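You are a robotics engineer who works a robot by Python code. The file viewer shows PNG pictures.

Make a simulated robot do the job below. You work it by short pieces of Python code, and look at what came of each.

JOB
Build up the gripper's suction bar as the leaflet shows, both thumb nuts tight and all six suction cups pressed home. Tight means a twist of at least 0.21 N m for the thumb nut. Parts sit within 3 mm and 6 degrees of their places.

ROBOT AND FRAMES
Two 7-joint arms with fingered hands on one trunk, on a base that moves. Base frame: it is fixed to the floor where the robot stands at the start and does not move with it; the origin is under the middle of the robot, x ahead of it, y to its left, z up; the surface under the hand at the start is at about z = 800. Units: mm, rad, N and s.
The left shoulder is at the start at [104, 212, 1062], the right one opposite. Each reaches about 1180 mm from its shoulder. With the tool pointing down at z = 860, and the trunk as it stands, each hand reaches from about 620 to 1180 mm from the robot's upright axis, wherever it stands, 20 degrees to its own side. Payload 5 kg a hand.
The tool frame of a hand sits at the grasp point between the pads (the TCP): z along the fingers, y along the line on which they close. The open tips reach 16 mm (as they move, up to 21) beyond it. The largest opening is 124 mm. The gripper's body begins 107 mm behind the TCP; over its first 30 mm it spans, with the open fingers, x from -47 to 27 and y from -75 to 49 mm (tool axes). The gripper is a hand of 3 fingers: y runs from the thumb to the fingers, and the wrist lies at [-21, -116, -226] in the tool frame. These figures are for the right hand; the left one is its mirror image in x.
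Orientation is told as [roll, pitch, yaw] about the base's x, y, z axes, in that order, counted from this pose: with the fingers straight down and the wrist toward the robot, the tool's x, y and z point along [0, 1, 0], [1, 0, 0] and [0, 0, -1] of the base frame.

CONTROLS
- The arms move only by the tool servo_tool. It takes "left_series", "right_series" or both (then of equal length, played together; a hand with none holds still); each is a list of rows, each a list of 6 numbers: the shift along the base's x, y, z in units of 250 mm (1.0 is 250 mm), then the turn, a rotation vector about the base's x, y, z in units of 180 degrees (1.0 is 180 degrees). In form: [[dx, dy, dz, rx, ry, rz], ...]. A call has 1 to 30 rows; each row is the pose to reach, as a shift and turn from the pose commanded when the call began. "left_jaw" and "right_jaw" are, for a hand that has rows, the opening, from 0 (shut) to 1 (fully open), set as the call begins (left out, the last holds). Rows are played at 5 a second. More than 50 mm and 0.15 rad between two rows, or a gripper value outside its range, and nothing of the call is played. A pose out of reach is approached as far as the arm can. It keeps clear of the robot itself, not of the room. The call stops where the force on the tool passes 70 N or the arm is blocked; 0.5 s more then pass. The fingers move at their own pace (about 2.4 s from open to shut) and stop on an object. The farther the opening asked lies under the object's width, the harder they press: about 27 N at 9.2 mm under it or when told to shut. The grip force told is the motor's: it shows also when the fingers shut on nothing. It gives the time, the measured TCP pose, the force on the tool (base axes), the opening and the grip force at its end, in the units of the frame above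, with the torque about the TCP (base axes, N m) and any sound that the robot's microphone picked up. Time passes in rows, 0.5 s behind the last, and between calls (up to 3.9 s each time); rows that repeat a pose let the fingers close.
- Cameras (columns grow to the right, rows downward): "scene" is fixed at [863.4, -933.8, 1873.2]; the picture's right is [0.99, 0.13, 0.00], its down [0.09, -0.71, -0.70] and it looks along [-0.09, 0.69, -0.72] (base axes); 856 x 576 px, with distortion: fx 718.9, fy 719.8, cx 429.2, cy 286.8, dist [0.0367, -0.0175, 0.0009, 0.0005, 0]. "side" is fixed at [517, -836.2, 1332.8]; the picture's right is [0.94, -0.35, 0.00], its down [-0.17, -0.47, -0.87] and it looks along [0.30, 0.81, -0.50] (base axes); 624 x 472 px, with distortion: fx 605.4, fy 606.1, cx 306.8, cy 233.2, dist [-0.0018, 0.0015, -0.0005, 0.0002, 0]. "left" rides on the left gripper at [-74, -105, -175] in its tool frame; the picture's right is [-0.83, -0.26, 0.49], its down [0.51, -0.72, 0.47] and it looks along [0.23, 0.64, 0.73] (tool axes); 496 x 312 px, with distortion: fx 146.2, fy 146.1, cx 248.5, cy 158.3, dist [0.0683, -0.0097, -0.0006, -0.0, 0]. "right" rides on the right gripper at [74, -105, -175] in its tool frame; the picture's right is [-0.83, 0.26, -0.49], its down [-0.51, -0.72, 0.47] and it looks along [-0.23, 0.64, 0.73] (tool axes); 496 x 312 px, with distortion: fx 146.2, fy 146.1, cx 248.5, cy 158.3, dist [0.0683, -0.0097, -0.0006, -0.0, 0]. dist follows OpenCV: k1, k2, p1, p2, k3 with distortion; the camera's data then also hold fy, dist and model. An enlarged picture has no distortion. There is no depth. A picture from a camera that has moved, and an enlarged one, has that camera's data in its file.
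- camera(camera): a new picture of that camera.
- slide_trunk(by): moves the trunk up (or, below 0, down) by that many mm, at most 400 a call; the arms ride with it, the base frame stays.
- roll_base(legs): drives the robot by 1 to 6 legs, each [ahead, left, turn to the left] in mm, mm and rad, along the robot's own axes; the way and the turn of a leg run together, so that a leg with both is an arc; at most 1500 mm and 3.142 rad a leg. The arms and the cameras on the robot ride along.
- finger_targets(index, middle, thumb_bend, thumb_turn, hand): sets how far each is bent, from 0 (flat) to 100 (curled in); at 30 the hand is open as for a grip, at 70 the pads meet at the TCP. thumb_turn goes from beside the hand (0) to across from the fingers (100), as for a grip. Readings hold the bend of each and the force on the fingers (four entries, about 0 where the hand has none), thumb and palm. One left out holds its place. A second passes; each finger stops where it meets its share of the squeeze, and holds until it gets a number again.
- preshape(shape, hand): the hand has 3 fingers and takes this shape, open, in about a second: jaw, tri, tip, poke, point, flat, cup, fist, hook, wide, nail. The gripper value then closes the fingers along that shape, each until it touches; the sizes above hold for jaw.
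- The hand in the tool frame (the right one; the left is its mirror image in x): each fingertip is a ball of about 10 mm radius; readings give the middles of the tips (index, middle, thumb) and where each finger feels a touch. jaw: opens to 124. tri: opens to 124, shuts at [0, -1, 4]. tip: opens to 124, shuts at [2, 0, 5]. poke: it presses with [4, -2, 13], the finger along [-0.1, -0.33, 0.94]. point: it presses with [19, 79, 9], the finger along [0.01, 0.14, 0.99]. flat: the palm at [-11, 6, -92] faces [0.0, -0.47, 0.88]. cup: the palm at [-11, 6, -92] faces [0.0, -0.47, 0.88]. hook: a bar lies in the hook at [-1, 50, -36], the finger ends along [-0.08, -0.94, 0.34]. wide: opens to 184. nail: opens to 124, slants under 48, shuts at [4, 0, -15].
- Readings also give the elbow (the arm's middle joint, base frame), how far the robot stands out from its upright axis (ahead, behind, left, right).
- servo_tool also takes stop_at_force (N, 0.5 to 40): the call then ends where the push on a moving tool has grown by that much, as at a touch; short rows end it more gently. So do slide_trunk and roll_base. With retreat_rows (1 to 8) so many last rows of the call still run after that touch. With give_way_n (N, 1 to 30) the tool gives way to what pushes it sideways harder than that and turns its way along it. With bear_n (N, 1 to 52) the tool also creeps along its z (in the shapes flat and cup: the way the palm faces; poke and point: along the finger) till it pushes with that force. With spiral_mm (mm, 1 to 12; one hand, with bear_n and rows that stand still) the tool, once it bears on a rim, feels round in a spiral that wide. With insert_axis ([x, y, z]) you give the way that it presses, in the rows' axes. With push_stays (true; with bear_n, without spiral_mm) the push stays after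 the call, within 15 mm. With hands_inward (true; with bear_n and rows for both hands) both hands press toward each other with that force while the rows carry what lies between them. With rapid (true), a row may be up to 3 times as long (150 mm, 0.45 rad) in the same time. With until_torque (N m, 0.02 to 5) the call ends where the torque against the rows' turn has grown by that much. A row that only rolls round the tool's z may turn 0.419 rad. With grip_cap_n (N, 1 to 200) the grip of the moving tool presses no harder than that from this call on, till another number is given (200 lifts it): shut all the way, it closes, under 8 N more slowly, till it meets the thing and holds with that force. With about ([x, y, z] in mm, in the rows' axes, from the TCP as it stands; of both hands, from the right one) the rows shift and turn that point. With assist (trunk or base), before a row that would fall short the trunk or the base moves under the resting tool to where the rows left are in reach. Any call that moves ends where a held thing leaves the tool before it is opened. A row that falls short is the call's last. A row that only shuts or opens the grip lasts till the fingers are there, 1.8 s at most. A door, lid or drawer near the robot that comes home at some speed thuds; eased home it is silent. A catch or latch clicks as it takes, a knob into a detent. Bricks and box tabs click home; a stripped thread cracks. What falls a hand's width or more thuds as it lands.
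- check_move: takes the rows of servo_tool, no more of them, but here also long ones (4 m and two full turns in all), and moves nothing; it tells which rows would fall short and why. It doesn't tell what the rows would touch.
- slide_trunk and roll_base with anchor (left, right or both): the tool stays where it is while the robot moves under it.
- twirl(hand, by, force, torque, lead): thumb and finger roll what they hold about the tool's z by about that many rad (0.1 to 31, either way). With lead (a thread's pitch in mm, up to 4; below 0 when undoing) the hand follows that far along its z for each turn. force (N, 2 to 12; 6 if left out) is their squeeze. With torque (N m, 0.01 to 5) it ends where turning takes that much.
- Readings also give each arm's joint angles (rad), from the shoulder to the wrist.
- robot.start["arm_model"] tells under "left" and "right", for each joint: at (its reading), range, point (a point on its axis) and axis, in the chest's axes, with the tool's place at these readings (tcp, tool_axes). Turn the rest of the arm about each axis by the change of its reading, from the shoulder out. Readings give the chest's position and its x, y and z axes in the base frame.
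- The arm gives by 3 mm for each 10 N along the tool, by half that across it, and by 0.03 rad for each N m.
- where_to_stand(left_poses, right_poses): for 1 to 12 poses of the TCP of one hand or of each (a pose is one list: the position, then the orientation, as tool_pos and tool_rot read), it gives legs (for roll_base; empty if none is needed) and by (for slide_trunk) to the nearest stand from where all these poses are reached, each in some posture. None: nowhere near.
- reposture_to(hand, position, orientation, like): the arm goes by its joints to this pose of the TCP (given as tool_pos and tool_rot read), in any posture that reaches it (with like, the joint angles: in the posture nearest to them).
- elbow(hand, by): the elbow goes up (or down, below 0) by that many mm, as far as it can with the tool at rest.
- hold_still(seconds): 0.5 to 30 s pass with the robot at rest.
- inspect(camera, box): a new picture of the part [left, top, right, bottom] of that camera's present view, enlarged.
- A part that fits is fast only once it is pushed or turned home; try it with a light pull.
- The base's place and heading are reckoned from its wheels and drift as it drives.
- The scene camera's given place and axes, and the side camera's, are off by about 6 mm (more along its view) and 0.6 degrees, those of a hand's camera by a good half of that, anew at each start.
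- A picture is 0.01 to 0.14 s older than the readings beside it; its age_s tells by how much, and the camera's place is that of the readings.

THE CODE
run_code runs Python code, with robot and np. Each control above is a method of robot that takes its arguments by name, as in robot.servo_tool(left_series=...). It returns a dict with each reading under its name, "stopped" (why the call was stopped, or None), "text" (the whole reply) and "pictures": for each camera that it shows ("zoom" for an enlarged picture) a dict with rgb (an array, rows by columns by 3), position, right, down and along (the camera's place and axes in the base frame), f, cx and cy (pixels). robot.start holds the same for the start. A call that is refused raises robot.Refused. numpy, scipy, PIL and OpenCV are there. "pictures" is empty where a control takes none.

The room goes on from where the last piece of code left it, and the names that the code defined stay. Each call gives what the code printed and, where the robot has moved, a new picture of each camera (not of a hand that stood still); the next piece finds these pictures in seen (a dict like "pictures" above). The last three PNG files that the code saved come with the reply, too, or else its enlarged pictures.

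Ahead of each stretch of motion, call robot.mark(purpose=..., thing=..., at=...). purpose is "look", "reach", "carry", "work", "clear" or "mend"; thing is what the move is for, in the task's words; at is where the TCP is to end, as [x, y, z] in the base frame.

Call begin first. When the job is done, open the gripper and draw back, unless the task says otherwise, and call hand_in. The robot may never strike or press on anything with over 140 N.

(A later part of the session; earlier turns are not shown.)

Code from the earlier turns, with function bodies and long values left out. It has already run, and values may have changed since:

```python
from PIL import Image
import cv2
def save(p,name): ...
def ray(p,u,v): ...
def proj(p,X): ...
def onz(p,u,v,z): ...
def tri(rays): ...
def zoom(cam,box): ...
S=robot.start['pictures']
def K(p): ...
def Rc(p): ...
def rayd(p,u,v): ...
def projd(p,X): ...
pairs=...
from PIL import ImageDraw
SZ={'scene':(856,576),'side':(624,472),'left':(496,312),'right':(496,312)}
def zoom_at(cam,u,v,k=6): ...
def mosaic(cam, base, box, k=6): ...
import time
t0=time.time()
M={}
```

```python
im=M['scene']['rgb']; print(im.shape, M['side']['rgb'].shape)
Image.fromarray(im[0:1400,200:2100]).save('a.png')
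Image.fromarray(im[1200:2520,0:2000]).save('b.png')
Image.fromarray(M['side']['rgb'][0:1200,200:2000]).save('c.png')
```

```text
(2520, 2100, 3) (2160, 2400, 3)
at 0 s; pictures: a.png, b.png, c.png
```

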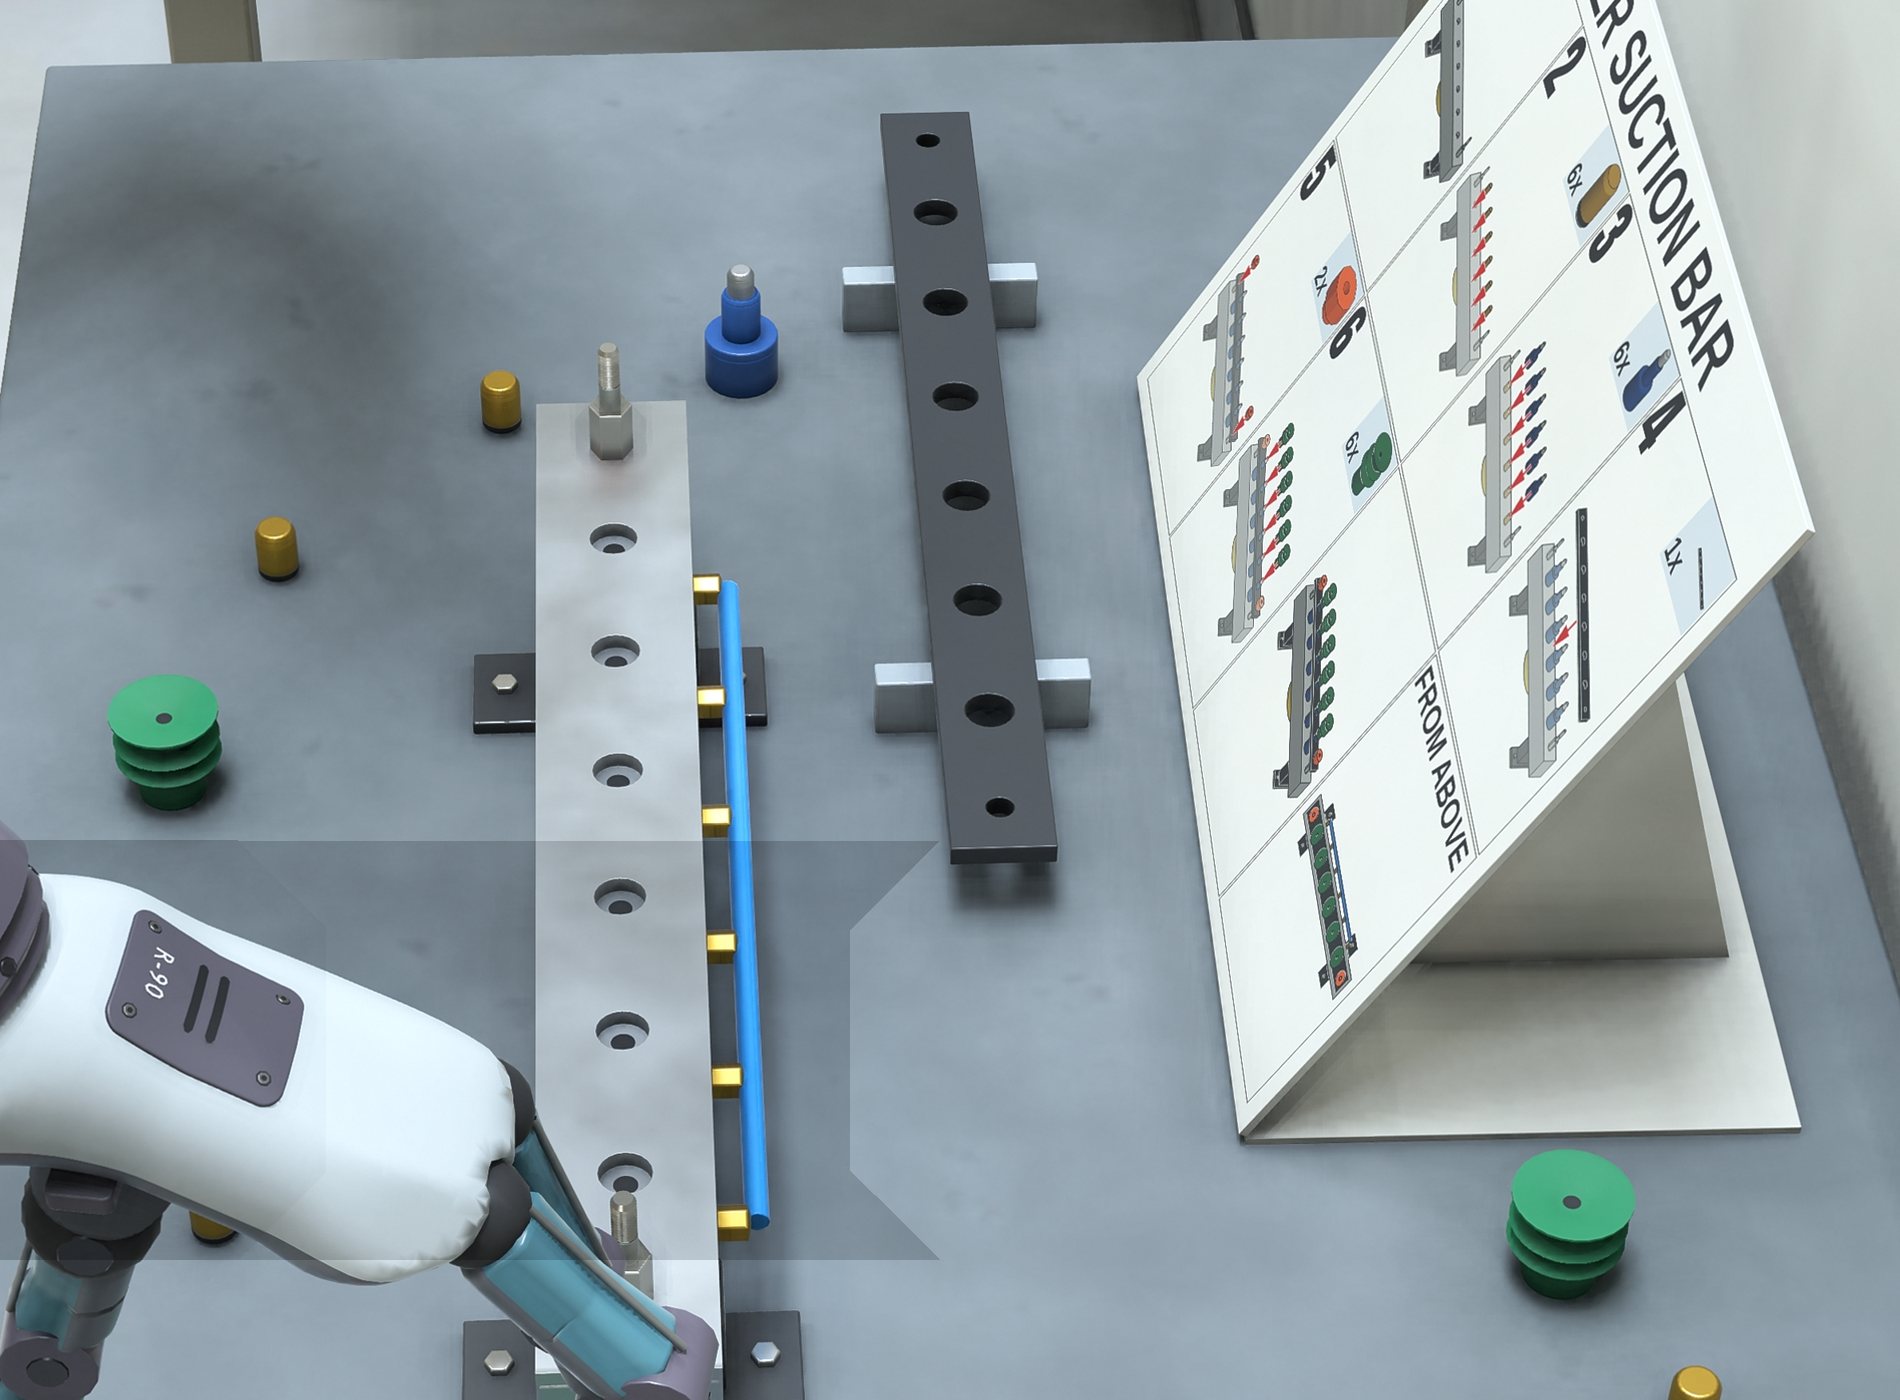

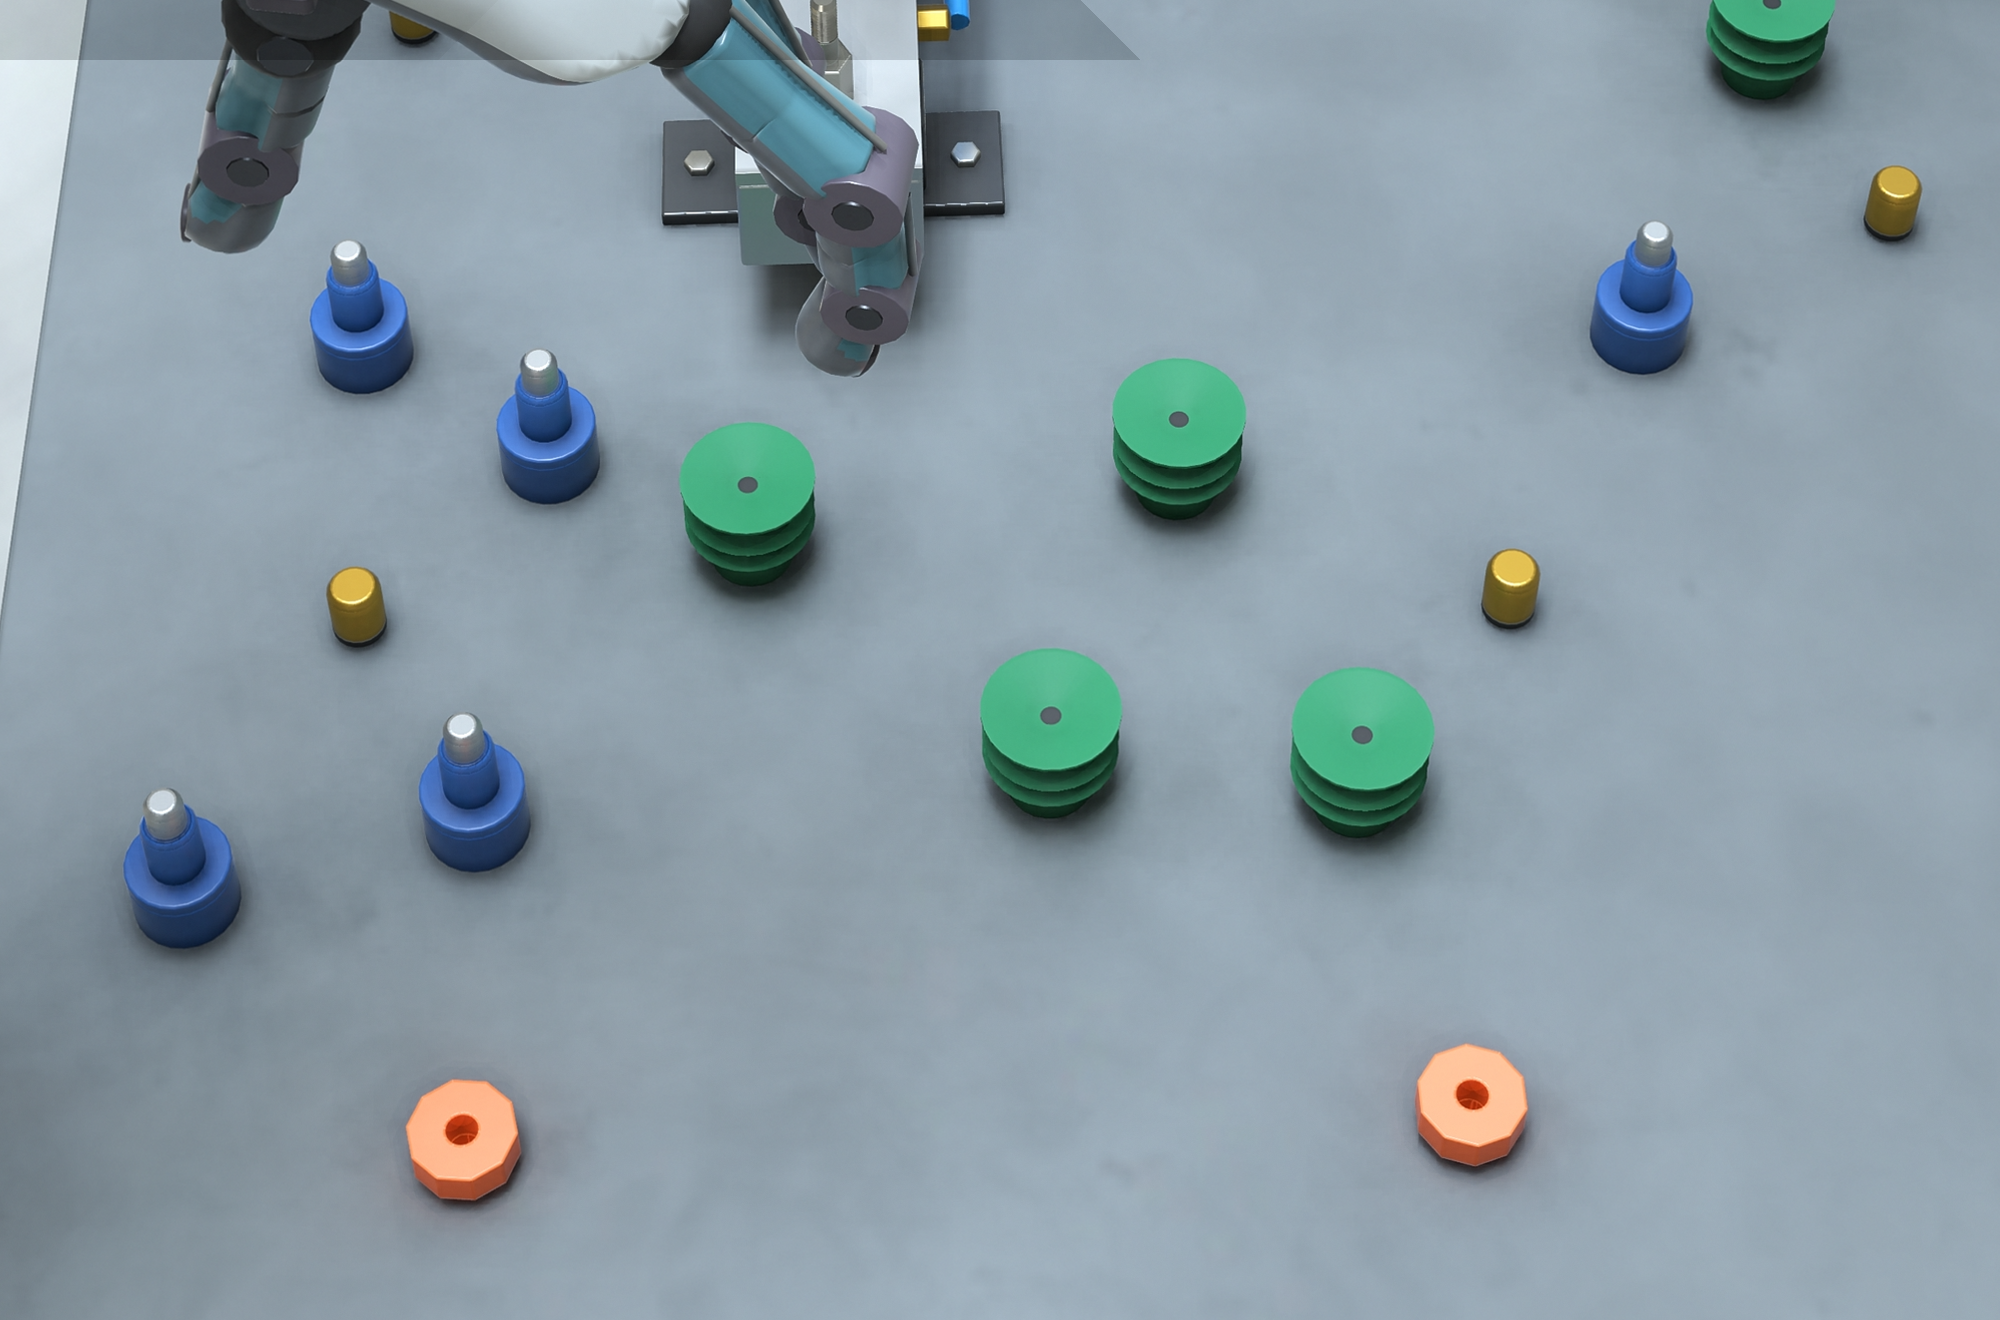

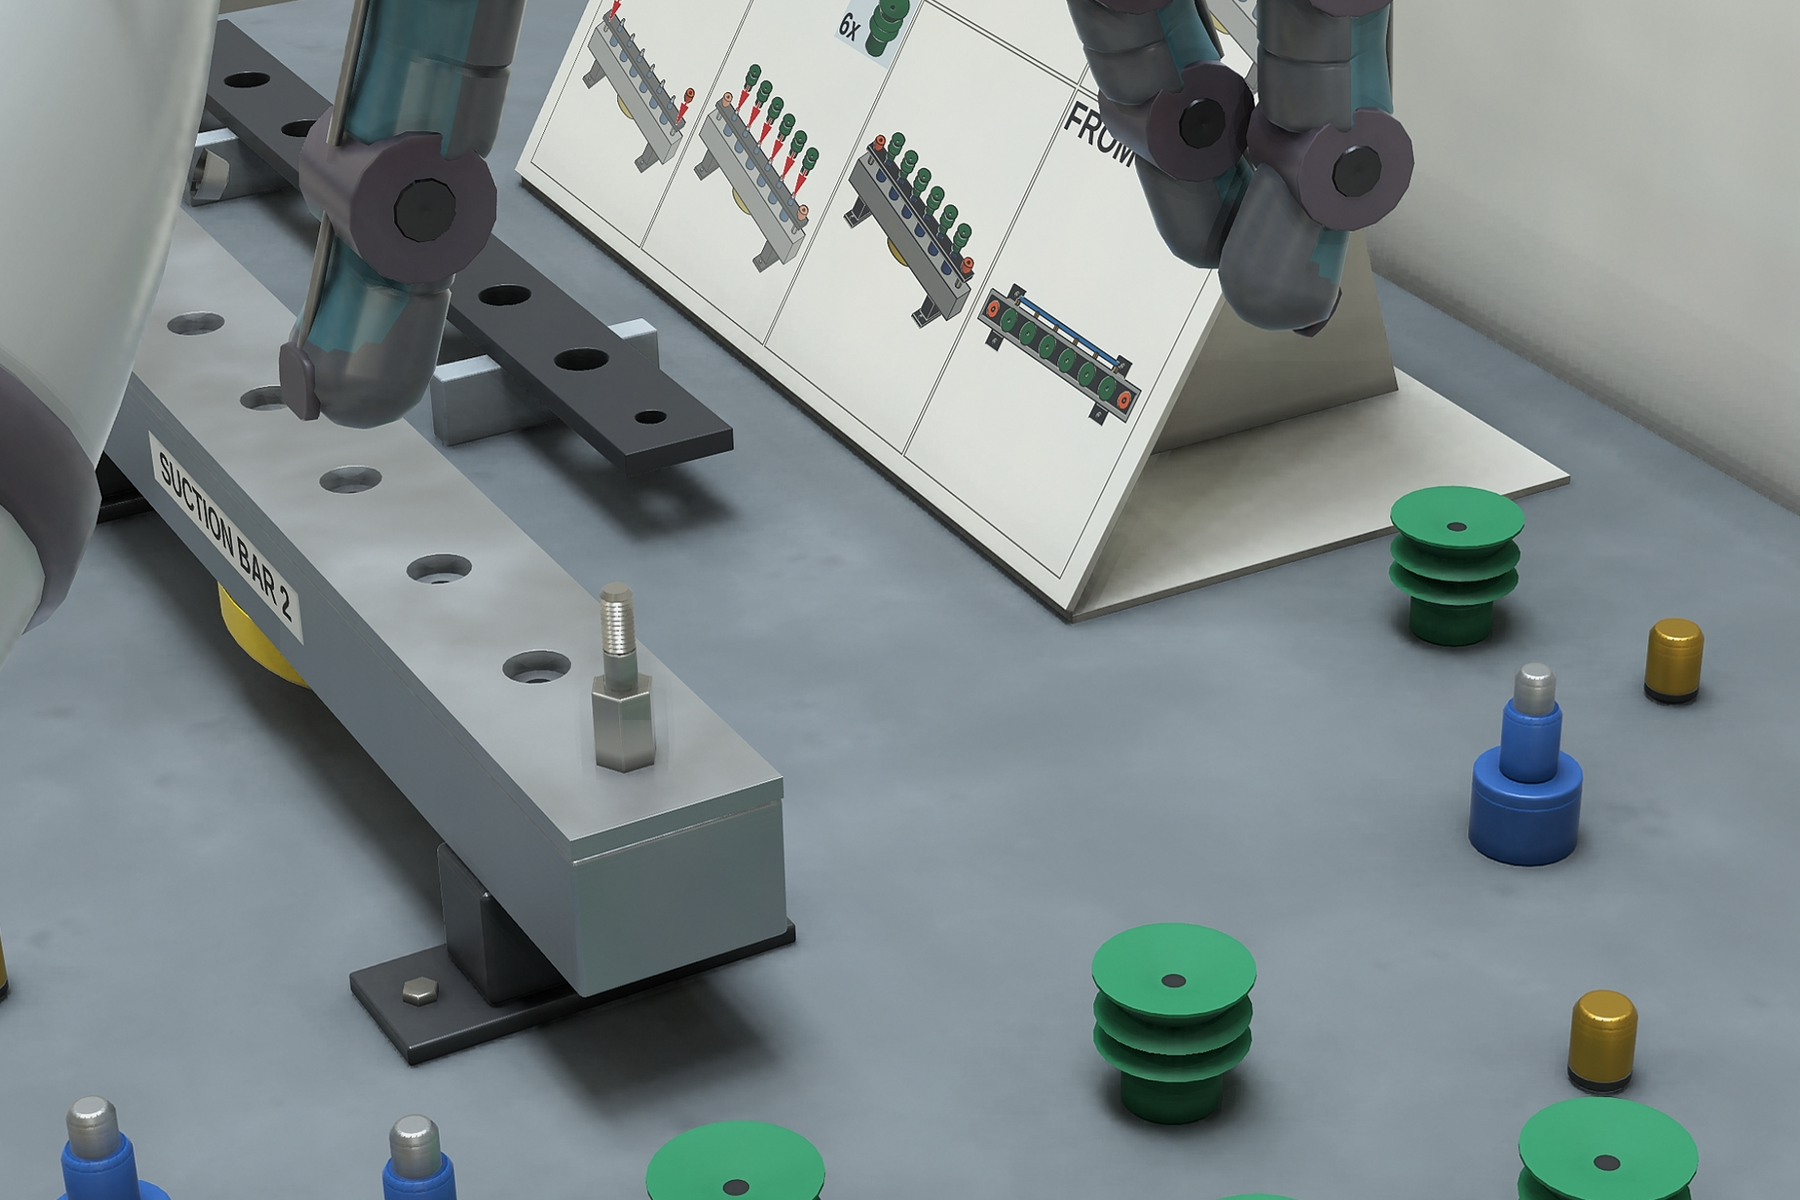

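```python
Image.fromarray(M['side']['rgb'][850:2160,100:2400]).resize((1150,655),Image.LANCZOS).save('c.png')
```

```text
at 0 s; pictures: c.png
```

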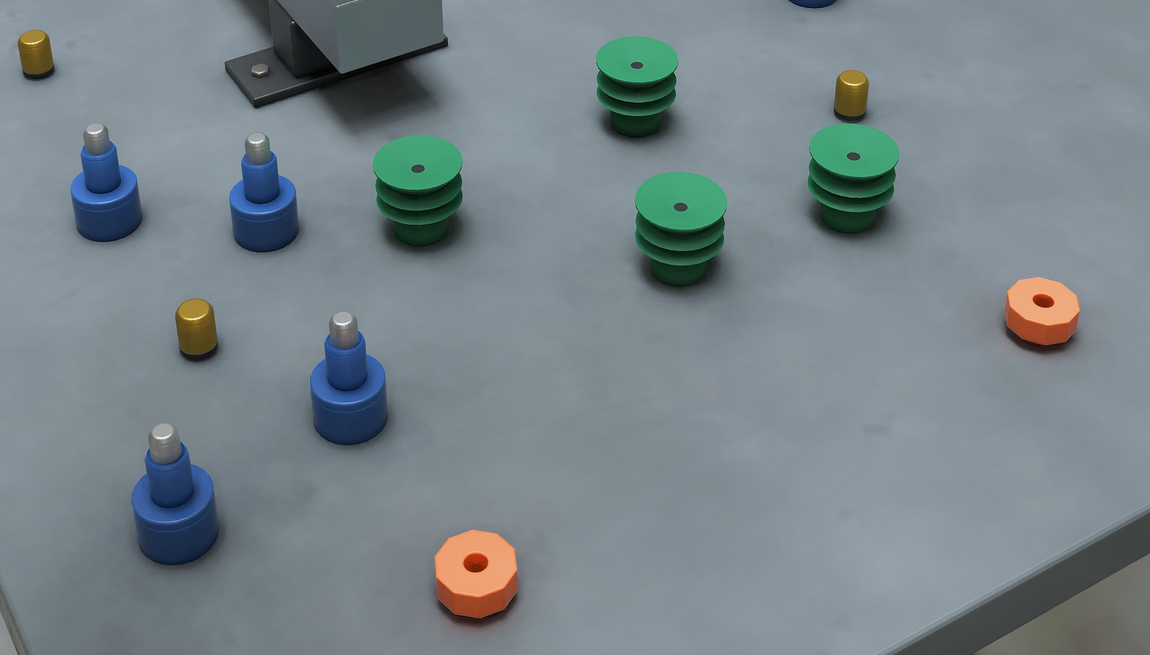

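```python
from scipy.optimize import least_squares
from scipy.spatial.transform import Rotation as Rot
def off(d,dx=0,dy=0,s=1): return {k:(v[0]*s+dx,v[1]*s+dy) for k,v in d.items()}
ob={}
ob['scene']={**off(dict(g6=(164,718),g5=(1572,1202),b6=(740,271),f1=(500,381),f2=(275,528),h6=(613.5,538),h5=(615.5,650.5),h4=(617.5,770),h3=(620,896),h2=(622.5,1030),h1=(625,1172),sL=(608,348),sR=(623,1198),cLn=(536.5,405),cLf=(686,401),oL=(504,681),t0=(1000,807),t1=(989.5,709.5),t2=(977.5,599.5),t3=(966.5,495),t4=(955.5,396),t5=(945,302),t6=(935.5,212),t7=(927.5,140.5),uRn=(950,849),uRf=(1057,846),uLn=(881,114),uLf=(969,112),lf=(1801,1128)),200),
 **off(dict(g1=(748,485),g2=(1179,419),g3=(1051,715),g4=(1362,735),n1=(461.5,1129.5),n2=(1472,1095),b1=(348,250),b2=(538.5,359),b3=(462,724),b4=(162,800),b5=(1655,231),f3=(354,585),f4=(1513,566),f5=(1896,181),oR=(699,160)),0,1200)}
ob['side']={**off(dict(g5=(1457,526.5),g2=(1174,981),g1=(736,1187),g4=(1607,1163),b1=(91,1105),b2=(414,1124),b5=(1536,669),f4=(1604,1003),f5=(1677,629),h1=(537,666),h2=(439,569),h3=(350,479),h5=(195.5,323),sR=(616,589),cRn=(569,841),cRf=(783,778),oR=(420,988),t0=(650.5,416.5),t1=(581,359),t2=(505,294.5),t6=(247,79),uRn=(625,456),uRf=(733,428),lf=(1570,477)),200),
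 **off(dict(g3=(680.5,207),n1=(475.5,562.5),n2=(1043,300.5),b3=(343,317),b4=(162.5,429.5),f3=(195,306.5),f6=(34,36)),100.5,850.5,2)}
ob['right']=dict(g5=(858,205.5),g2=(986.5,574),g4=(1210,589),g3=(1148,711.5),g1=(907,817.5),n2=(1356,635.5),n1=(1256,1099),b5=(1007,328),b2=(733,932),b1=(465,1089),b3=(1054,1051),b4=(1027,1309),f5=(990,250),f4=(1128,494),f3=(822,1131),h2=(260.5,508.5),h1=(486,579.5),sR=(633,574),cRn=(693,721),cRf=(777,601),oR=(493,767),t0=(126,178.5),uRn=(153,228),uRf=(236,182),lf=(833,123))
ob['left']=dict(g5=(668,418.5),g2=(1172,397),g4=(1268,231.5),g3=(1452,299.5),g1=(1524,496.5),g6=(948,1383.5),n2=(1380,124.5),b5=(861,329.5),f5=(718,354),f4=(1072,293),f6=(1367,1012),f2=(640,1431),f1=(393,1316),h1=(1164,626.5),h2=(1039,712.5),h3=(918.5,796),h4=(803.5,875.5),h5=(692,952),h6=(585.5,1026.5),sR=(1310,486),sL=(466,1075),cRn=(1414,546),cRf=(1258,478),cLn=(484,1176),cLf=(425,1065),oR=(1244,748),oL=(657,1139),t0=(593,755),t1=(525,805.5),t2=(445.5,864),t3=(368.5,920.5),t6=(149.5,1082.5),uRn=(642,759),uRf=(603,714))
def meta(p): return {k:v for k,v in p.items() if k!='rgb'}
VIEWS=[dict(cam=c,p=meta(M[c]),ob=ob[c]) for c in ob]
CAMS=['scene','side','left','right']
CORR={c:np.zeros(6) for c in CAMS}
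def orth(R):
    u,_,vt=np.linalg.svd(R); return u@vt
def cpose(p,c6,e6=None):
    R=orth(Rc(p)); o=np.array(p['position'],float)+R.T@c6[:3]
    R=Rot.from_rotvec(c6[3:]*1e-3).as_matrix()@R
    if e6 is not None:
        o=o+e6[:3]; R=Rot.from_rotvec(e6[3:]*1e-3).as_matrix()@R
    return o,R
def fix(p,cam):
    o,R=cpose(p,CORR[cam]); q=dict(p); q.update(position=o,right=R[0],down=R[1],along=R[2]); return q
def group(k):
    if k[0] in 'hc': return 'bar'
    if k[0] in 'tu': return 'strip'
    if k[0] in 'gnbfso': return k[0]
    return k
PT={}
def BA(extra=None,verbose=True):
    names=sorted({k for v in VIEWS for k in v['ob']}); gs=sorted({group(k) for k in names})
    z0=dict(bar=870,strip=830,g=830,n=815,b=845,f=818,s=905,o=808)
    x0=[np.concatenate([CORR[c] for c in CAMS])]
    hv=[i for i,v in enumerate(VIEWS) if v['cam'] in('left','right')]
    x0.append(np.zeros(6*len(hv)))
    gz=[np.mean([PT[k][2] for k in names if group(k)==g and k in PT] or [z0.get(g,800)]) for g in gs]; x0.append(gz)
    xy=[]
    for k in names:
        if k in PT: xy+=list(PT[k][:2])
        else:
            v=[v for v in VIEWS if k in v['ob']][0]; xy+=list(onz(fix(v['p'],v['cam']),*v['ob'][k],gz[gs.index(group(k))])[:2])
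    x0.append(xy); x0=np.concatenate(x0); n1=24+6*len(hv); n2=n1+len(gs)
    gi=np.array([gs.index(group(k)) for k in names])
    idx=[np.array([names.index(k) for k in v['ob']]) for v in VIEWS]; uv=[np.array(list(v['ob'].values()),float) for v in VIEWS]
    sig=np.concatenate([[4,4,7,7,7,7]]*2+[[2.2,2.2,3,4,4,4]]*2+[[.25,.25,.25,1,1,1]]*len(hv))
    def unpack(x): return np.c_[x[n2:].reshape(-1,2),x[n1:n2][gi]]
    def res(x,split=False):
        P=unpack(x); out=[]
        for i,v in enumerate(VIEWS):
            ci=CAMS.index(v['cam']); e=x[24+6*hv.index(i):30+6*hv.index(i)] if i in hv else None
            o,R=cpose(v['p'],x[6*ci:6*ci+6],e); c=(P[idx[i]]-o)@R.T; p=v['p']
            out.append(((c[:,:2]/c[:,2:]*p['f']+[p['cx'],p['cy']]-uv[i])/v.get('sig',0.8)).ravel())
        if split: return out
        out.append(x[:n1]/sig)
        if extra: out.append(extra(dict(zip(names,P))))
        return np.concatenate(out)
    s=least_squares(res,x0,loss='soft_l1',f_scale=2.0)
    for i,c in enumerate(CAMS): CORR[c]=s.x[6*i:6*i+6]
    PT.update(dict(zip(names,unpack(s.x))))
    cov=np.linalg.inv(s.jac.T@s.jac); sd=np.sqrt(np.diag(cov))
    if verbose:
        for c in CAMS: print(c,CORR[c].round(1),sd[6*CAMS.index(c):6*CAMS.index(c)+6].round(1))
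        for v,r in zip(VIEWS,res(s.x,True)):
            r=r.reshape(-1,2)*v.get('sig',.8); print(v['cam'],'rms',np.sqrt((r**2).mean()).round(2),[(k,e.round(1).tolist()) for k,e in zip(v['ob'],r) if np.abs(e).max()>2.2])
        print('z',dict(zip(gs,s.x[n1:n2].round(1))),'sd z',sd[n1].round(2),'sd xy',sd[n2+2*names.index('h3'):n2+2*names.index('h3')+2].round(2))
BA()
for k in PT: print(k,PT[k].round(1))
```

```text
scene [ -1.1  -1.7 -12.3   8.4  -6.3  -2.1] [2.5 2.2 5.2 0.8 1.6 1.7]
side [  0.1   0.7   0.6   5.3  -6.5 -11.3] [2.2 2.3 3.6 0.6 1.9 1.2]
left [ 2.4  0.6 -6.  -1.3  4.7  0. ] [2.3 1.8 2.6 1.7 1.7 1.9]
right [-2.  -3.3  4.8 -2.3 -1.8  0.5] [1.8 1.8 2.2 1.7 1.8 1.9]
scene rms 0.27 []
side rms 0.52 [('f3', [-0.6, 2.6])]
right rms 0.68 [('uRn', [-2.6, 2.2])]
left rms 0.51 [('uRn', [0.2, -3.0])]
z {'b': np.float64(850.7), 'bar': np.float64(882.6), 'f': np.float64(819.3), 'g': np.float64(831.8), 'lf': np.float64(799.5), 'n': np.float64(814.4), 'o': np.float64(805.8), 's': np.float64(928.8), 'strip': np.float64(830.3)} sd z 2.89 sd xy [2.2  2.04]
b1 [ 564.7 -147.1  850.7]
b2 [ 630.6 -180.9  850.7]
b3 [ 634.5 -308.1  850.7]
b4 [ 557.9 -341.8  850.7]
b5 [960.6 -90.3 850.7]
b6 [663.8 473.7 850.7]
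cLf [660.6 346.2 882.6]
cLn [605.3 336.7 882.6]
cRf [ 738.1 -119.7  882.6]
cRn [ 682.8 -128.8  882.6]
f1 [571.9 430.8 819.3]
f2 [501.3 328.7 819.3]
f3 [ 586.1 -245.8  819.3]
f4 [ 924.1 -197.2  819.3]
f5 [1039.5  -35.1  819.3]
f6 [551.1 -10.3 819.3]
g1 [ 697.1 -205.   831.8]
g2 [ 821.6 -165.5  831.8]
g3 [ 795.4 -273.2  831.8]
g4 [ 883.4 -268.7  831.8]
g5 [998.5  26.  831.8]
g6 [488.  201.6 831.8]
h1 [697.2 -44.9 882.6]
h2 [686.9  16.5 882.6]
h3 [676.7  78.2 882.6]
h4 [666.5 139.5 882.6]
h5 [656.2 201.2 882.6]
h6 [646.1 262.5 882.6]
lf [1080.7   99.8  799.5]
n1 [ 652.6 -409.6  814.4]
n2 [ 920.6 -366.3  814.4]
oL [601.4 266.2 805.8]
oR [656.4 -62.6 805.8]
sL [637.6 313.9 928.8]
sR [705.8 -96.7 928.8]
t0 [795.1 193.6 830.3]
t1 [786.4 245.2 830.3]
t2 [776.3 306.7 830.3]
t3 [766.2 368.2 830.3]
t4 [755.8 429.7 830.3]
t5 [745.4 491.  830.3]
t6 [735.2 552.7 830.3]
t7 [726.6 603.8 830.3]
uLf [742.1 627.1 830.3]
uLn [704.8 620.9 830.3]
uRf [817.1 175.7 830.3]
uRn [779.7 169.2 830.3]
at 0 s; pictures: none, as the robot has not moved
```

```python
def upright(p,xy,zr,w,s=12,grid=True):
    # picture resampled on the vertical plane through xy that faces the camera
    o=np.array(p['position']); d=np.array([xy[0]-o[0],xy[1]-o[1],0.]); d/=np.linalg.norm(d); r=np.array([d[1],-d[0],0])
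    a=np.arange(-w,w,1/s); z=np.arange(zr[1],zr[0],-1/s); A,Z=np.meshgrid(a,z)
    X=np.array([xy[0],xy[1],0])+A[...,None]*r+Z[...,None]*np.array([0,0,1.])
    q=proj(p,X).astype(np.float32); im=cv2.remap(p['rgb'],q[...,0],q[...,1],cv2.INTER_CUBIC)
    I=Image.fromarray(im); D=ImageDraw.Draw(I)
    if grid:
        for zz in range(int(np.ceil(zr[0]/5)*5),int(zr[1]),5):
            y=(zr[1]-zz)*s; D.line([(0,y),(14,y)],fill='yellow'); D.text((16,y-5),str(zz),fill='yellow'); D.line([(w*s-4,y),(w*s+4,y)],fill='red')
        for aa in range(-int(w//5)*5,int(w),5):
            x=(aa+w)*s; D.line([(x,0),(x,10)],fill='yellow'); D.text((x-4,12),str(aa),fill='yellow')
    el=np.arctan2(o[2]-np.mean(zr),np.hypot(xy[0]-o[0],xy[1]-o[1]))
    return np.array(I),np.tan(el)
F={c:fix(M[c],c) for c in CAMS}
ims=[]
for k,zr,w in [('f4',(785,860),14),('b5',(785,860),20),('g2',(785,860),24),('n2',(785,860),20),('sR',(865,940),16),('h2',(865,940),14)]:
    im,t=upright(F['side'],PT[k],zr,w,s=8); ims.append(im); print(k,'tan el',round(t,3))
Image.fromarray(np.hstack(ims)).save('a.png')
def topview(p,c,z,w,s=12,h=None):
    h=h or w
    a=np.arange(-w,w,1/s); b=np.arange(-h,h,1/s); A,B=np.meshgrid(a,b)
    X=np.stack([c[0]-B,c[1]-A,np.full_like(A,z)],-1)   # up = +x, right = -y
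    q=proj(p,X).astype(np.float32); return cv2.remap(p['rgb'],q[...,0],q[...,1],cv2.INTER_CUBIC)
def ticks(im,w,s,h=None,circ=()):
    h=h or w; I=Image.fromarray(im); D=ImageDraw.Draw(I)
    for r in circ: D.ellipse([(w-r)*s,(h-r)*s,(w+r)*s,(h+r)*s],outline='red')
    D.line([(w*s-5,h*s),(w*s+5,h*s)],fill='red'); D.line([(w*s,h*s-5),(w*s,h*s+5)],fill='red')
    return np.array(I)
ims=[ticks(topview(F[c],PT[k],PT[k][2],16,10),16,10,circ=cc) for c,k,cc in [('right','h1',[8.5]),('right','f3',[8]),('scene','t1',[9]),('scene','t0',[5]),('right','n1',[4.5,15])]]
Image.fromarray(np.hstack(ims)).save('b.png')
```

```text
f4 tan el 0.673
b5 tan el 0.587
g2 tan el 0.692
n2 tan el 0.823
sR tan el 0.563
h2 tan el 0.494
at 0 s; pictures: a.png, b.png
```

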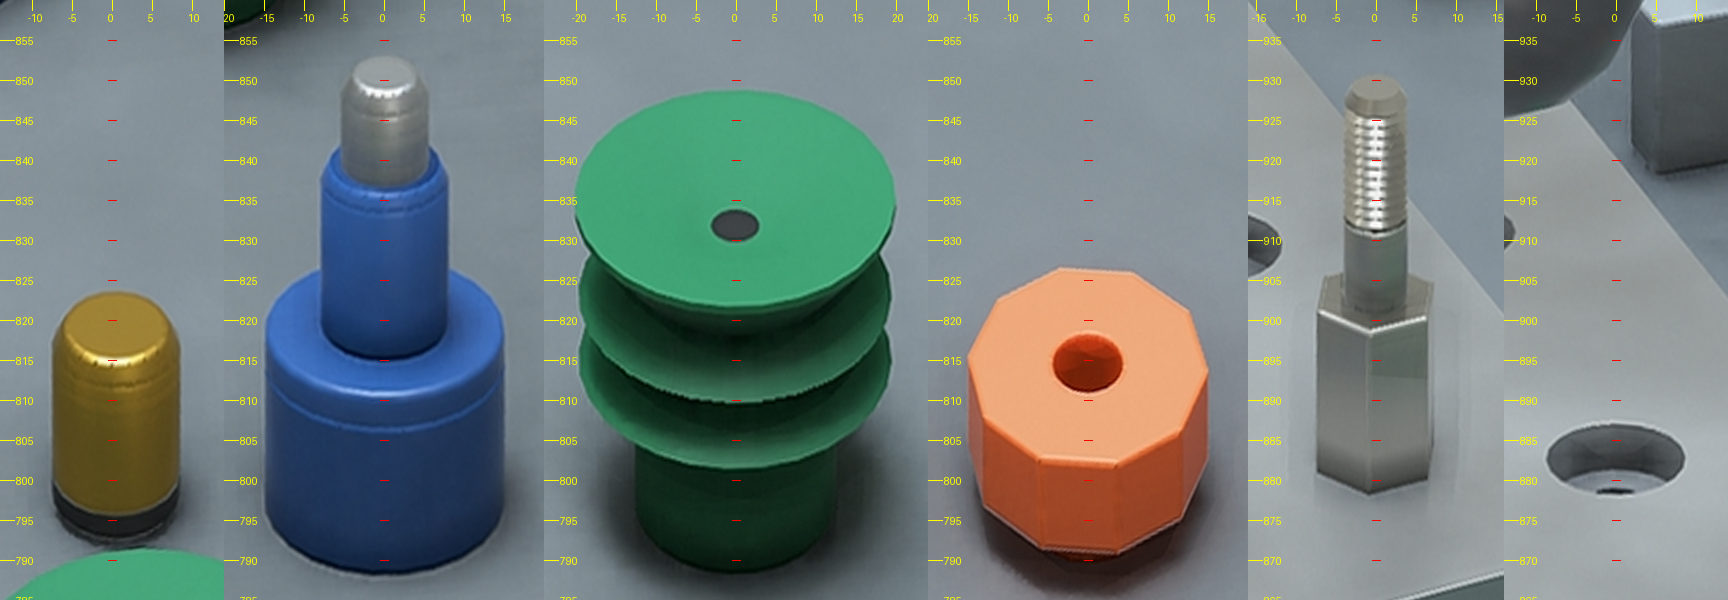

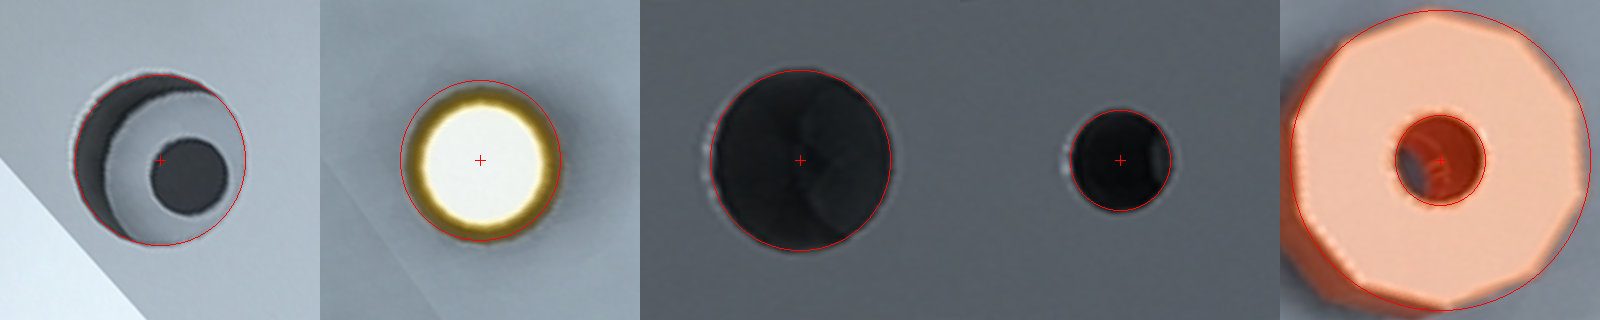

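```python
R0=np.array([[0,1,0],[1,0,0],[0,0,-1.]]).T
def Rof(rpy): return Rot.from_euler('xyz',rpy).as_matrix()@R0
last=dict(robot.start)
def chk(hand,poses):
    p0=np.array(last[hand+'_tool_pos']); r0=Rot.from_euler('xyz',last[hand+'_tool_rot'])
    rows=[list((np.array(p[:3])-p0)/250)+list((Rot.from_euler('xyz',p[3:])*r0.inv()).as_rotvec()/np.pi) for p in poses]
    return robot.check_move(**{hand+'_series':[[float(x) for x in r] for r in rows]})
def PZ(k,z,yaw=0): return [float(PT[k][0]),float(PT[k][1]),z,0,0,yaw]
for hand,ks in [('left',['f1','f2','f6','g6','b6']),('right',['f6','f3','b1','b4','f5','g5','n1','n2'])]:
    for k in ks:
        print(hand,k,chk(hand,[PZ(k,900),PZ(k,822)])['text'][:400])
print(robot.where_to_stand(left_poses=[PZ(k,822) for k in ['f1','f2','g6','b6']]+[PZ('h6',950),PZ('h3',950),PZ('t3',830)],right_poses=[PZ(k,822) for k in ['f6','f3','b1','b4','f5','g5','n1']]+[PZ('sL',950),PZ('h1',950)])['text'])
```

```text
left f1 every row is in reach
left fingertips at the last pose, as now bent (base frame): [[642.0, 421.0, 819.0], [642.0, 446.0, 818.0], [499.0, 430.0, 821.0]]
left f2 left hand would fall short: row 1, 2 (row 1: joint 4 at its end (1 is at the shoulder); short by 66.0 mm and 0.0 rad; the last pose is in reach with the trunk moved by 150.0 mm; with assist the robot looks for a place from which the rows are in reach)
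left fingertips at the last pose, as now bent (base frame): [[571.0, 319.0, 819.0], [571.0, 344.0, 818.0], [428.0, 328.0, 821.0]]
left f6 every row is in reach
left fingertips at the last pose, as now bent (base frame): [[621.0, -20.0, 819.0], [621.0, 5.0, 818.0], [478.0, -11.0, 821.0]]
left g6 left hand would fall short: row 1, 2 (row 1: joint 4 at its end (1 is at the shoulder); short by 106.0 mm and 0.0 rad; the last pose is in reach with the trunk moved by 200.0 mm; with assist the robot looks for a place from which the rows are in reach)
left fingertips at the last pose, as now bent (base frame): [[558.0, 192.0, 819.0], [558.0, 217.0, 818.0], [415.0, 201.0, 821.0]]
left b6 every row is in reach
left fingertips at the last pose, as now bent (base frame): [[734.0, 464.0, 819.0], [734.0, 489.0, 818.0], [591.0, 473.0, 821.0]]
right f6 every row is in reach
right fingertips at the last pose, as now bent (base frame): [[622.0, -1.0, 818.0], [623.0, -26.0, 817.0], [479.0, -10.0, 820.0]]
right f3 every row is in reach
right fingertips at the last pose, as now bent (base frame): [[657.0, -236.0, 818.0], [658.0, -261.0, 817.0], [514.0, -245.0, 820.0]]
right b1 right hand would fall short: row 2 (row 2: joint 4 at its end (1 is at the shoulder); short by 78.0 mm and 0.0 rad; the last pose is in reach with the trunk moved by 50.0 mm; with assist the robot looks for a place from which the rows are in reach)
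right fingertips at the last pose, as now bent (base frame): [[636.0, -138.0, 818.0], [637.0, -163.0, 817.0], [493.0, -146.0, 820.0]]
right b4 every row is in reach
right fingertips at the last pose, as now bent (base frame): [[629.0, -332.0, 818.0], [630.0, -357.0, 817.0], [486.0, -341.0, 820.0]]
right f5 every row is in reach
right fingertips at the last pose, as now bent (base frame): [[1111.0, -26.0, 818.0], [1112.0, -51.0, 817.0], [968.0, -34.0, 820.0]]
right g5 every row is in reach
right fingertips at the last pose, as now bent (base frame): [[1070.0, 36.0, 818.0], [1071.0, 11.0, 817.0], [927.0, 27.0, 820.0]]
right n1 every row is in reach
right fingertips at the last pose, as now bent (base frame): [[724.0, -400.0, 818.0], [725.0, -425.0, 817.0], [581.0, -409.0, 820.0]]
right n2 every row is in reach
right fingertips at the last pose, as now bent (base frame): [[992.0, -357.0, 818.0], [993.0, -382.0, 817.0], [849.0, -366.0, 820.0]]
legs: [[225.0, 0.0, 0.0], [0.0, 0.0, 0.262]]
by: 300.0
at 0 s; pictures: scene, side
```

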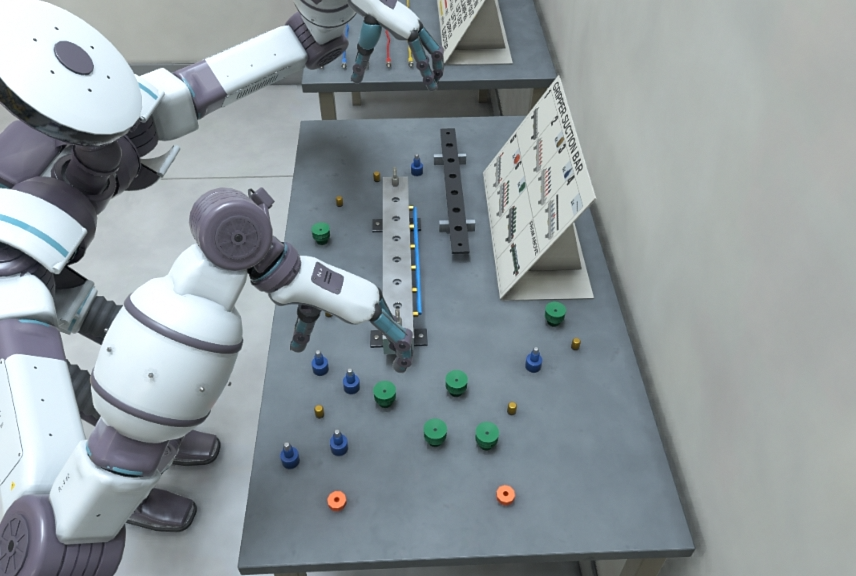

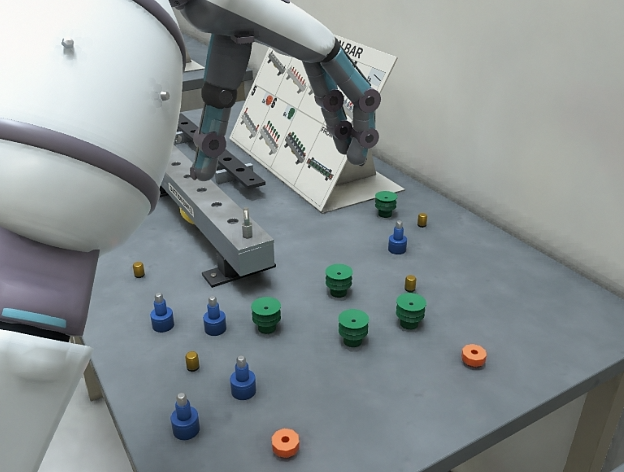

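```python
def tool(r,hand): return np.array(r[hand+'_tool_pos'],float),Rof(r[hand+'_tool_rot'])
def tipsW(r,hand):
    p,R=tool(r,hand); return p+np.array(r[hand+'_fingertips'])@R.T
def lookat(p,X,w,s=8):
    # view re-aimed at X, scale s px/mm at X's distance
    o=np.array(p['position']); a=np.array(X)-o; L=np.linalg.norm(a); a/=L
    r=np.array(p['right'])-a*(a@np.array(p['right'])); r/=np.linalg.norm(r); d=np.cross(a,r)
    n=int(2*w*s); Q=dict(position=o,right=r,down=d,along=a,f=L*s,cx=n/2,cy=n/2)
    U,V=np.meshgrid(np.arange(n),np.arange(n)); W=np.array(X)+((U-n/2)/s)[...,None]*r+((V-n/2)/s)[...,None]*d
    q=proj(p,W).astype(np.float32); Q['rgb']=cv2.remap(p['rgb'],q[...,0],q[...,1],cv2.INTER_CUBIC); return Q
rows=[]
for hand,cam in [('right','side'),('right','scene'),('right','right'),('left','left')]:
    T=tipsW(robot.start,hand)
    rows.append(np.vstack([ticks(lookat(F[cam],t,20,7)['rgb'],20,7,circ=[10]) for t in T]))
Image.fromarray(np.hstack(rows)).save('a.png')
```

```text
at 0 s; pictures: a.png
```

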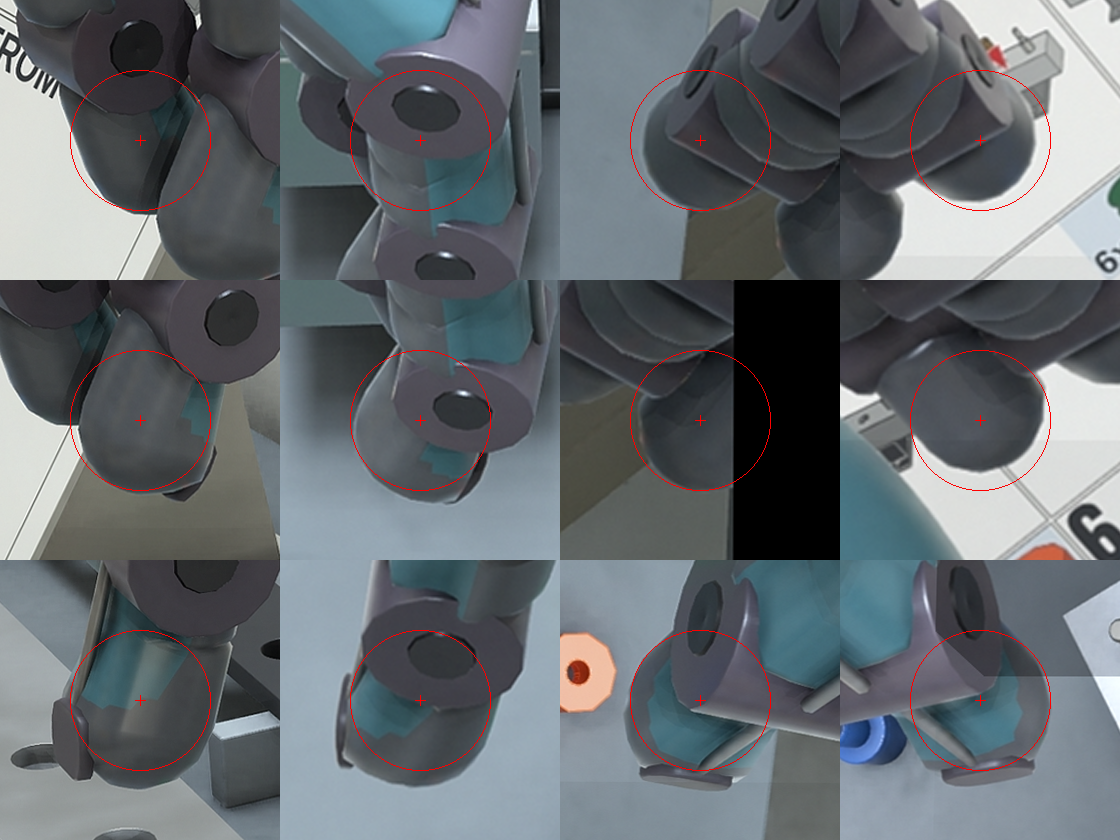

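```python
def upd(r):
    global last
    for k,v in r.items():
        if k!='pictures': last[k]=v
    return r
def cur(hand): return np.array(last[hand+'_tool_pos'],float),Rot.from_euler('xyz',last[hand+'_tool_rot'])
def Y(deg,roll=0,pitch=0): return Rot.from_euler('xyz',[roll,pitch,deg],degrees=True)
def plan(hand,wps,v=42,w=0.125,blend=45,ramp=2.0,n=None):
    p0,r0=cur(hand); P=[p0]+[np.array(p,float) for p,_ in wps]; Q=[np.zeros(3)]
    for _,r in wps: Q.append(Q[-1] if r is None else (r*r0.inv()).as_rotvec())
    X=[np.r_[p,q] for p,q in zip(P,Q)]; pts=[X[0]]
    for i in range(1,len(X)-1):
        la=np.linalg.norm(X[i][:3]-X[i-1][:3]); lb=np.linalg.norm(X[i+1][:3]-X[i][:3])
        a=X[i]+(X[i-1]-X[i])*min(blend/max(la,1e-6),0.5); b=X[i]+(X[i+1]-X[i])*min(blend/max(lb,1e-6),0.5)
        for t in np.linspace(0,1,12): pts.append((1-t)**2*a+2*t*(1-t)*X[i]+t*t*b)
    pts.append(X[-1]); pts=np.array(pts); d=np.diff(pts,axis=0)
    s=np.r_[0,np.cumsum(np.maximum(np.linalg.norm(d[:,:3],axis=1)/v,np.linalg.norm(d[:,3:],axis=1)/w)+1e-9)]
    N=max(1,int(np.ceil(s[-1])))
    while True:
        k=np.arange(N)+.5; sp=np.minimum(1,np.minimum(k,N-k)/ramp) if ramp>0 else np.ones(N)
        if sp.sum()>=s[-1]-1e-6 and (n is None or N>=n): break
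        N+=1
    u=np.cumsum(sp)/sp.sum()*s[-1]
    O=np.stack([np.interp(u,s,pts[:,j]) for j in range(6)],1)
    return [[float(x) for x in np.r_[(o[:3]-p0)/250,o[3:]/np.pi]] for o in O]
def show(r,hand):
    g=lambda k:r.get(hand+'_'+k)
    print(hand,'t',r.get('time_s'),'stop',r.get('stopped'),'pos',g('tool_pos'),'rot',np.degrees(g('tool_rot')).round(2).tolist(),'F',g('ft_force'),'T',g('wrist_torque'),'gap',g('finger_gap'),'grip',g('gripper_force'),'tips',g('fingertips'),'ff',g('finger forces'),'q',np.round(g('joint angles'),2).tolist())
    ex=[l for l in r['text'].split('\n') if not (l.split(':')[0] in r and l.split(':')[0] not in('stopped',))]
    if ex: print('   ',ex)
def go(hand,wps,gap=None,v=42,w=0.125,blend=45,ramp=2.0,n=None,hold=0,quiet=False,**kw):
    rows=plan(hand,wps,v,w,blend,ramp,n); rows+=[rows[-1]]*hold
    a={hand+'_series':rows}
    if gap is not None: a[hand+'_jaw']=float(gap/124)
    r=upd(robot.servo_tool(**a,**kw))
    if not quiet: show(r,hand)
    return r
def test(hand,wps,**k):
    return robot.check_move(**{hand+'_series':plan(hand,wps,**k)})['text'].split('\n')[0]
def mark(p,t,at): robot.mark(purpose=p,thing=t,at=[round(float(x),1) for x in at])
def at(k,z): return np.array([PT[k][0],PT[k][1],z])
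wp=[(at('f1',960),Y(-25)),(at('f1',870),None)]
print(test('left',wp))
mark('reach','brass insert 1',at('f1',821))
r=upd(robot.preshape(shape='tip',hand='left')); show(r,'left')
r=go('left',wp,gap=40)
print(r['text'])
```

```text
every row is in reach
left t 0.9 stop None pos [651.7, 265.0, 1171.8] rot [-0.06, 0.06, -0.06] F [0.2, 0.9, 0.8] T [0.0, -0.02, 0.0] gap 119.0 grip 0.0 tips [[-0.9, 66.5, 4.2], [13.1, -4.8, -51.2], [0.0, -71.9, 2.2]] ff [0.1, 0.0, 0.0, 0.0, 0.0, 0.1] q [2.21, 0.91, -0.7, 2.02, 1.33, -2.01, 0.88]
left t 3.5 stop None pos [571.1, 431.4, 870.0] rot [0.0, 0.17, -24.69] F [-0.1, 0.5, -0.8] T [0.0, 0.01, -0.02] gap 39.3 grip 0.0 tips [[-0.5, 29.1, 4.5], [12.5, -4.1, -57.3], [-0.4, -29.8, 2.6]] ff [0.0, 0.0, 0.0, 0.1, 0.0, 0.0] q [1.66, 1.73, -0.98, 2.23, 1.59, -0.91, 0.12]
time_s: 3.5
left_tool_pos: [571.1, 431.4, 870.0]
left_tool_rot: [0.0, 0.003, -0.431]
left_ft_force: [-0.1, 0.5, -0.8]
left_wrist_torque: [0.0, 0.01, -0.02]
left_finger_gap: 39.3
left_gripper_force: 0.0
left_shape: tip
left_bend: [57.0, 93.0, 57.0, 100.0]
left_finger forces: [0.0, 0.0, 0.0, 0.1, 0.0, 0.0]
left_fingertips: [[-0.5, 29.1, 4.5], [12.5, -4.1, -57.3], [-0.4, -29.8, 2.6]]
left_joint angles: [1.665, 1.733, -0.981, 2.231, 1.593, -0.906, 0.115]
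left_elbow: [74.5, 690.0, 1102.2]
right_tool_pos: [681.3, -332.4, 1108.3]
right_tool_rot: [0.001, 0.001, 0.0]
right_ft_force: [-0.5, -0.1, 0.2]
right_wrist_torque: [0.0, -0.02, 0.0]
right_finger_gap: 123.7
right_gripper_force: 0.2
right_shape: jaw
right_bend: [30.0, 30.0, 30.0, 97.0]
right_finger forces: [0.0, 0.0, 0.1, 0.0, 0.0, 0.0]
right_fingertips: [[8.5, 70.6, 4.0], [-16.3, 71.6, 5.1], [-0.3, -72.1, 1.9]]
right_joint angles: [1.979, 1.009, -0.581, 2.012, -1.899, 1.902, -2.419]
right_elbow: [372.1, -606.5, 1025.6]
left joints allow a turn about the tool's z of: [3.316, -1.571]
trunk travel left (down, up): [-250.0, 313.0]
robot x, y, heading: [-1.0, -1.5, 0.002]
stands out: [777.0, 300.0, 772.0, 703.0]
chest position: [89.1, 0.5, 1072.7]
chest axes: [[0.794, 0.0, -0.6079], [0.0, 1.0, 0.0], [0.6079, 0.0, 0.794]]
at 4 s; pictures: scene, left, side
```

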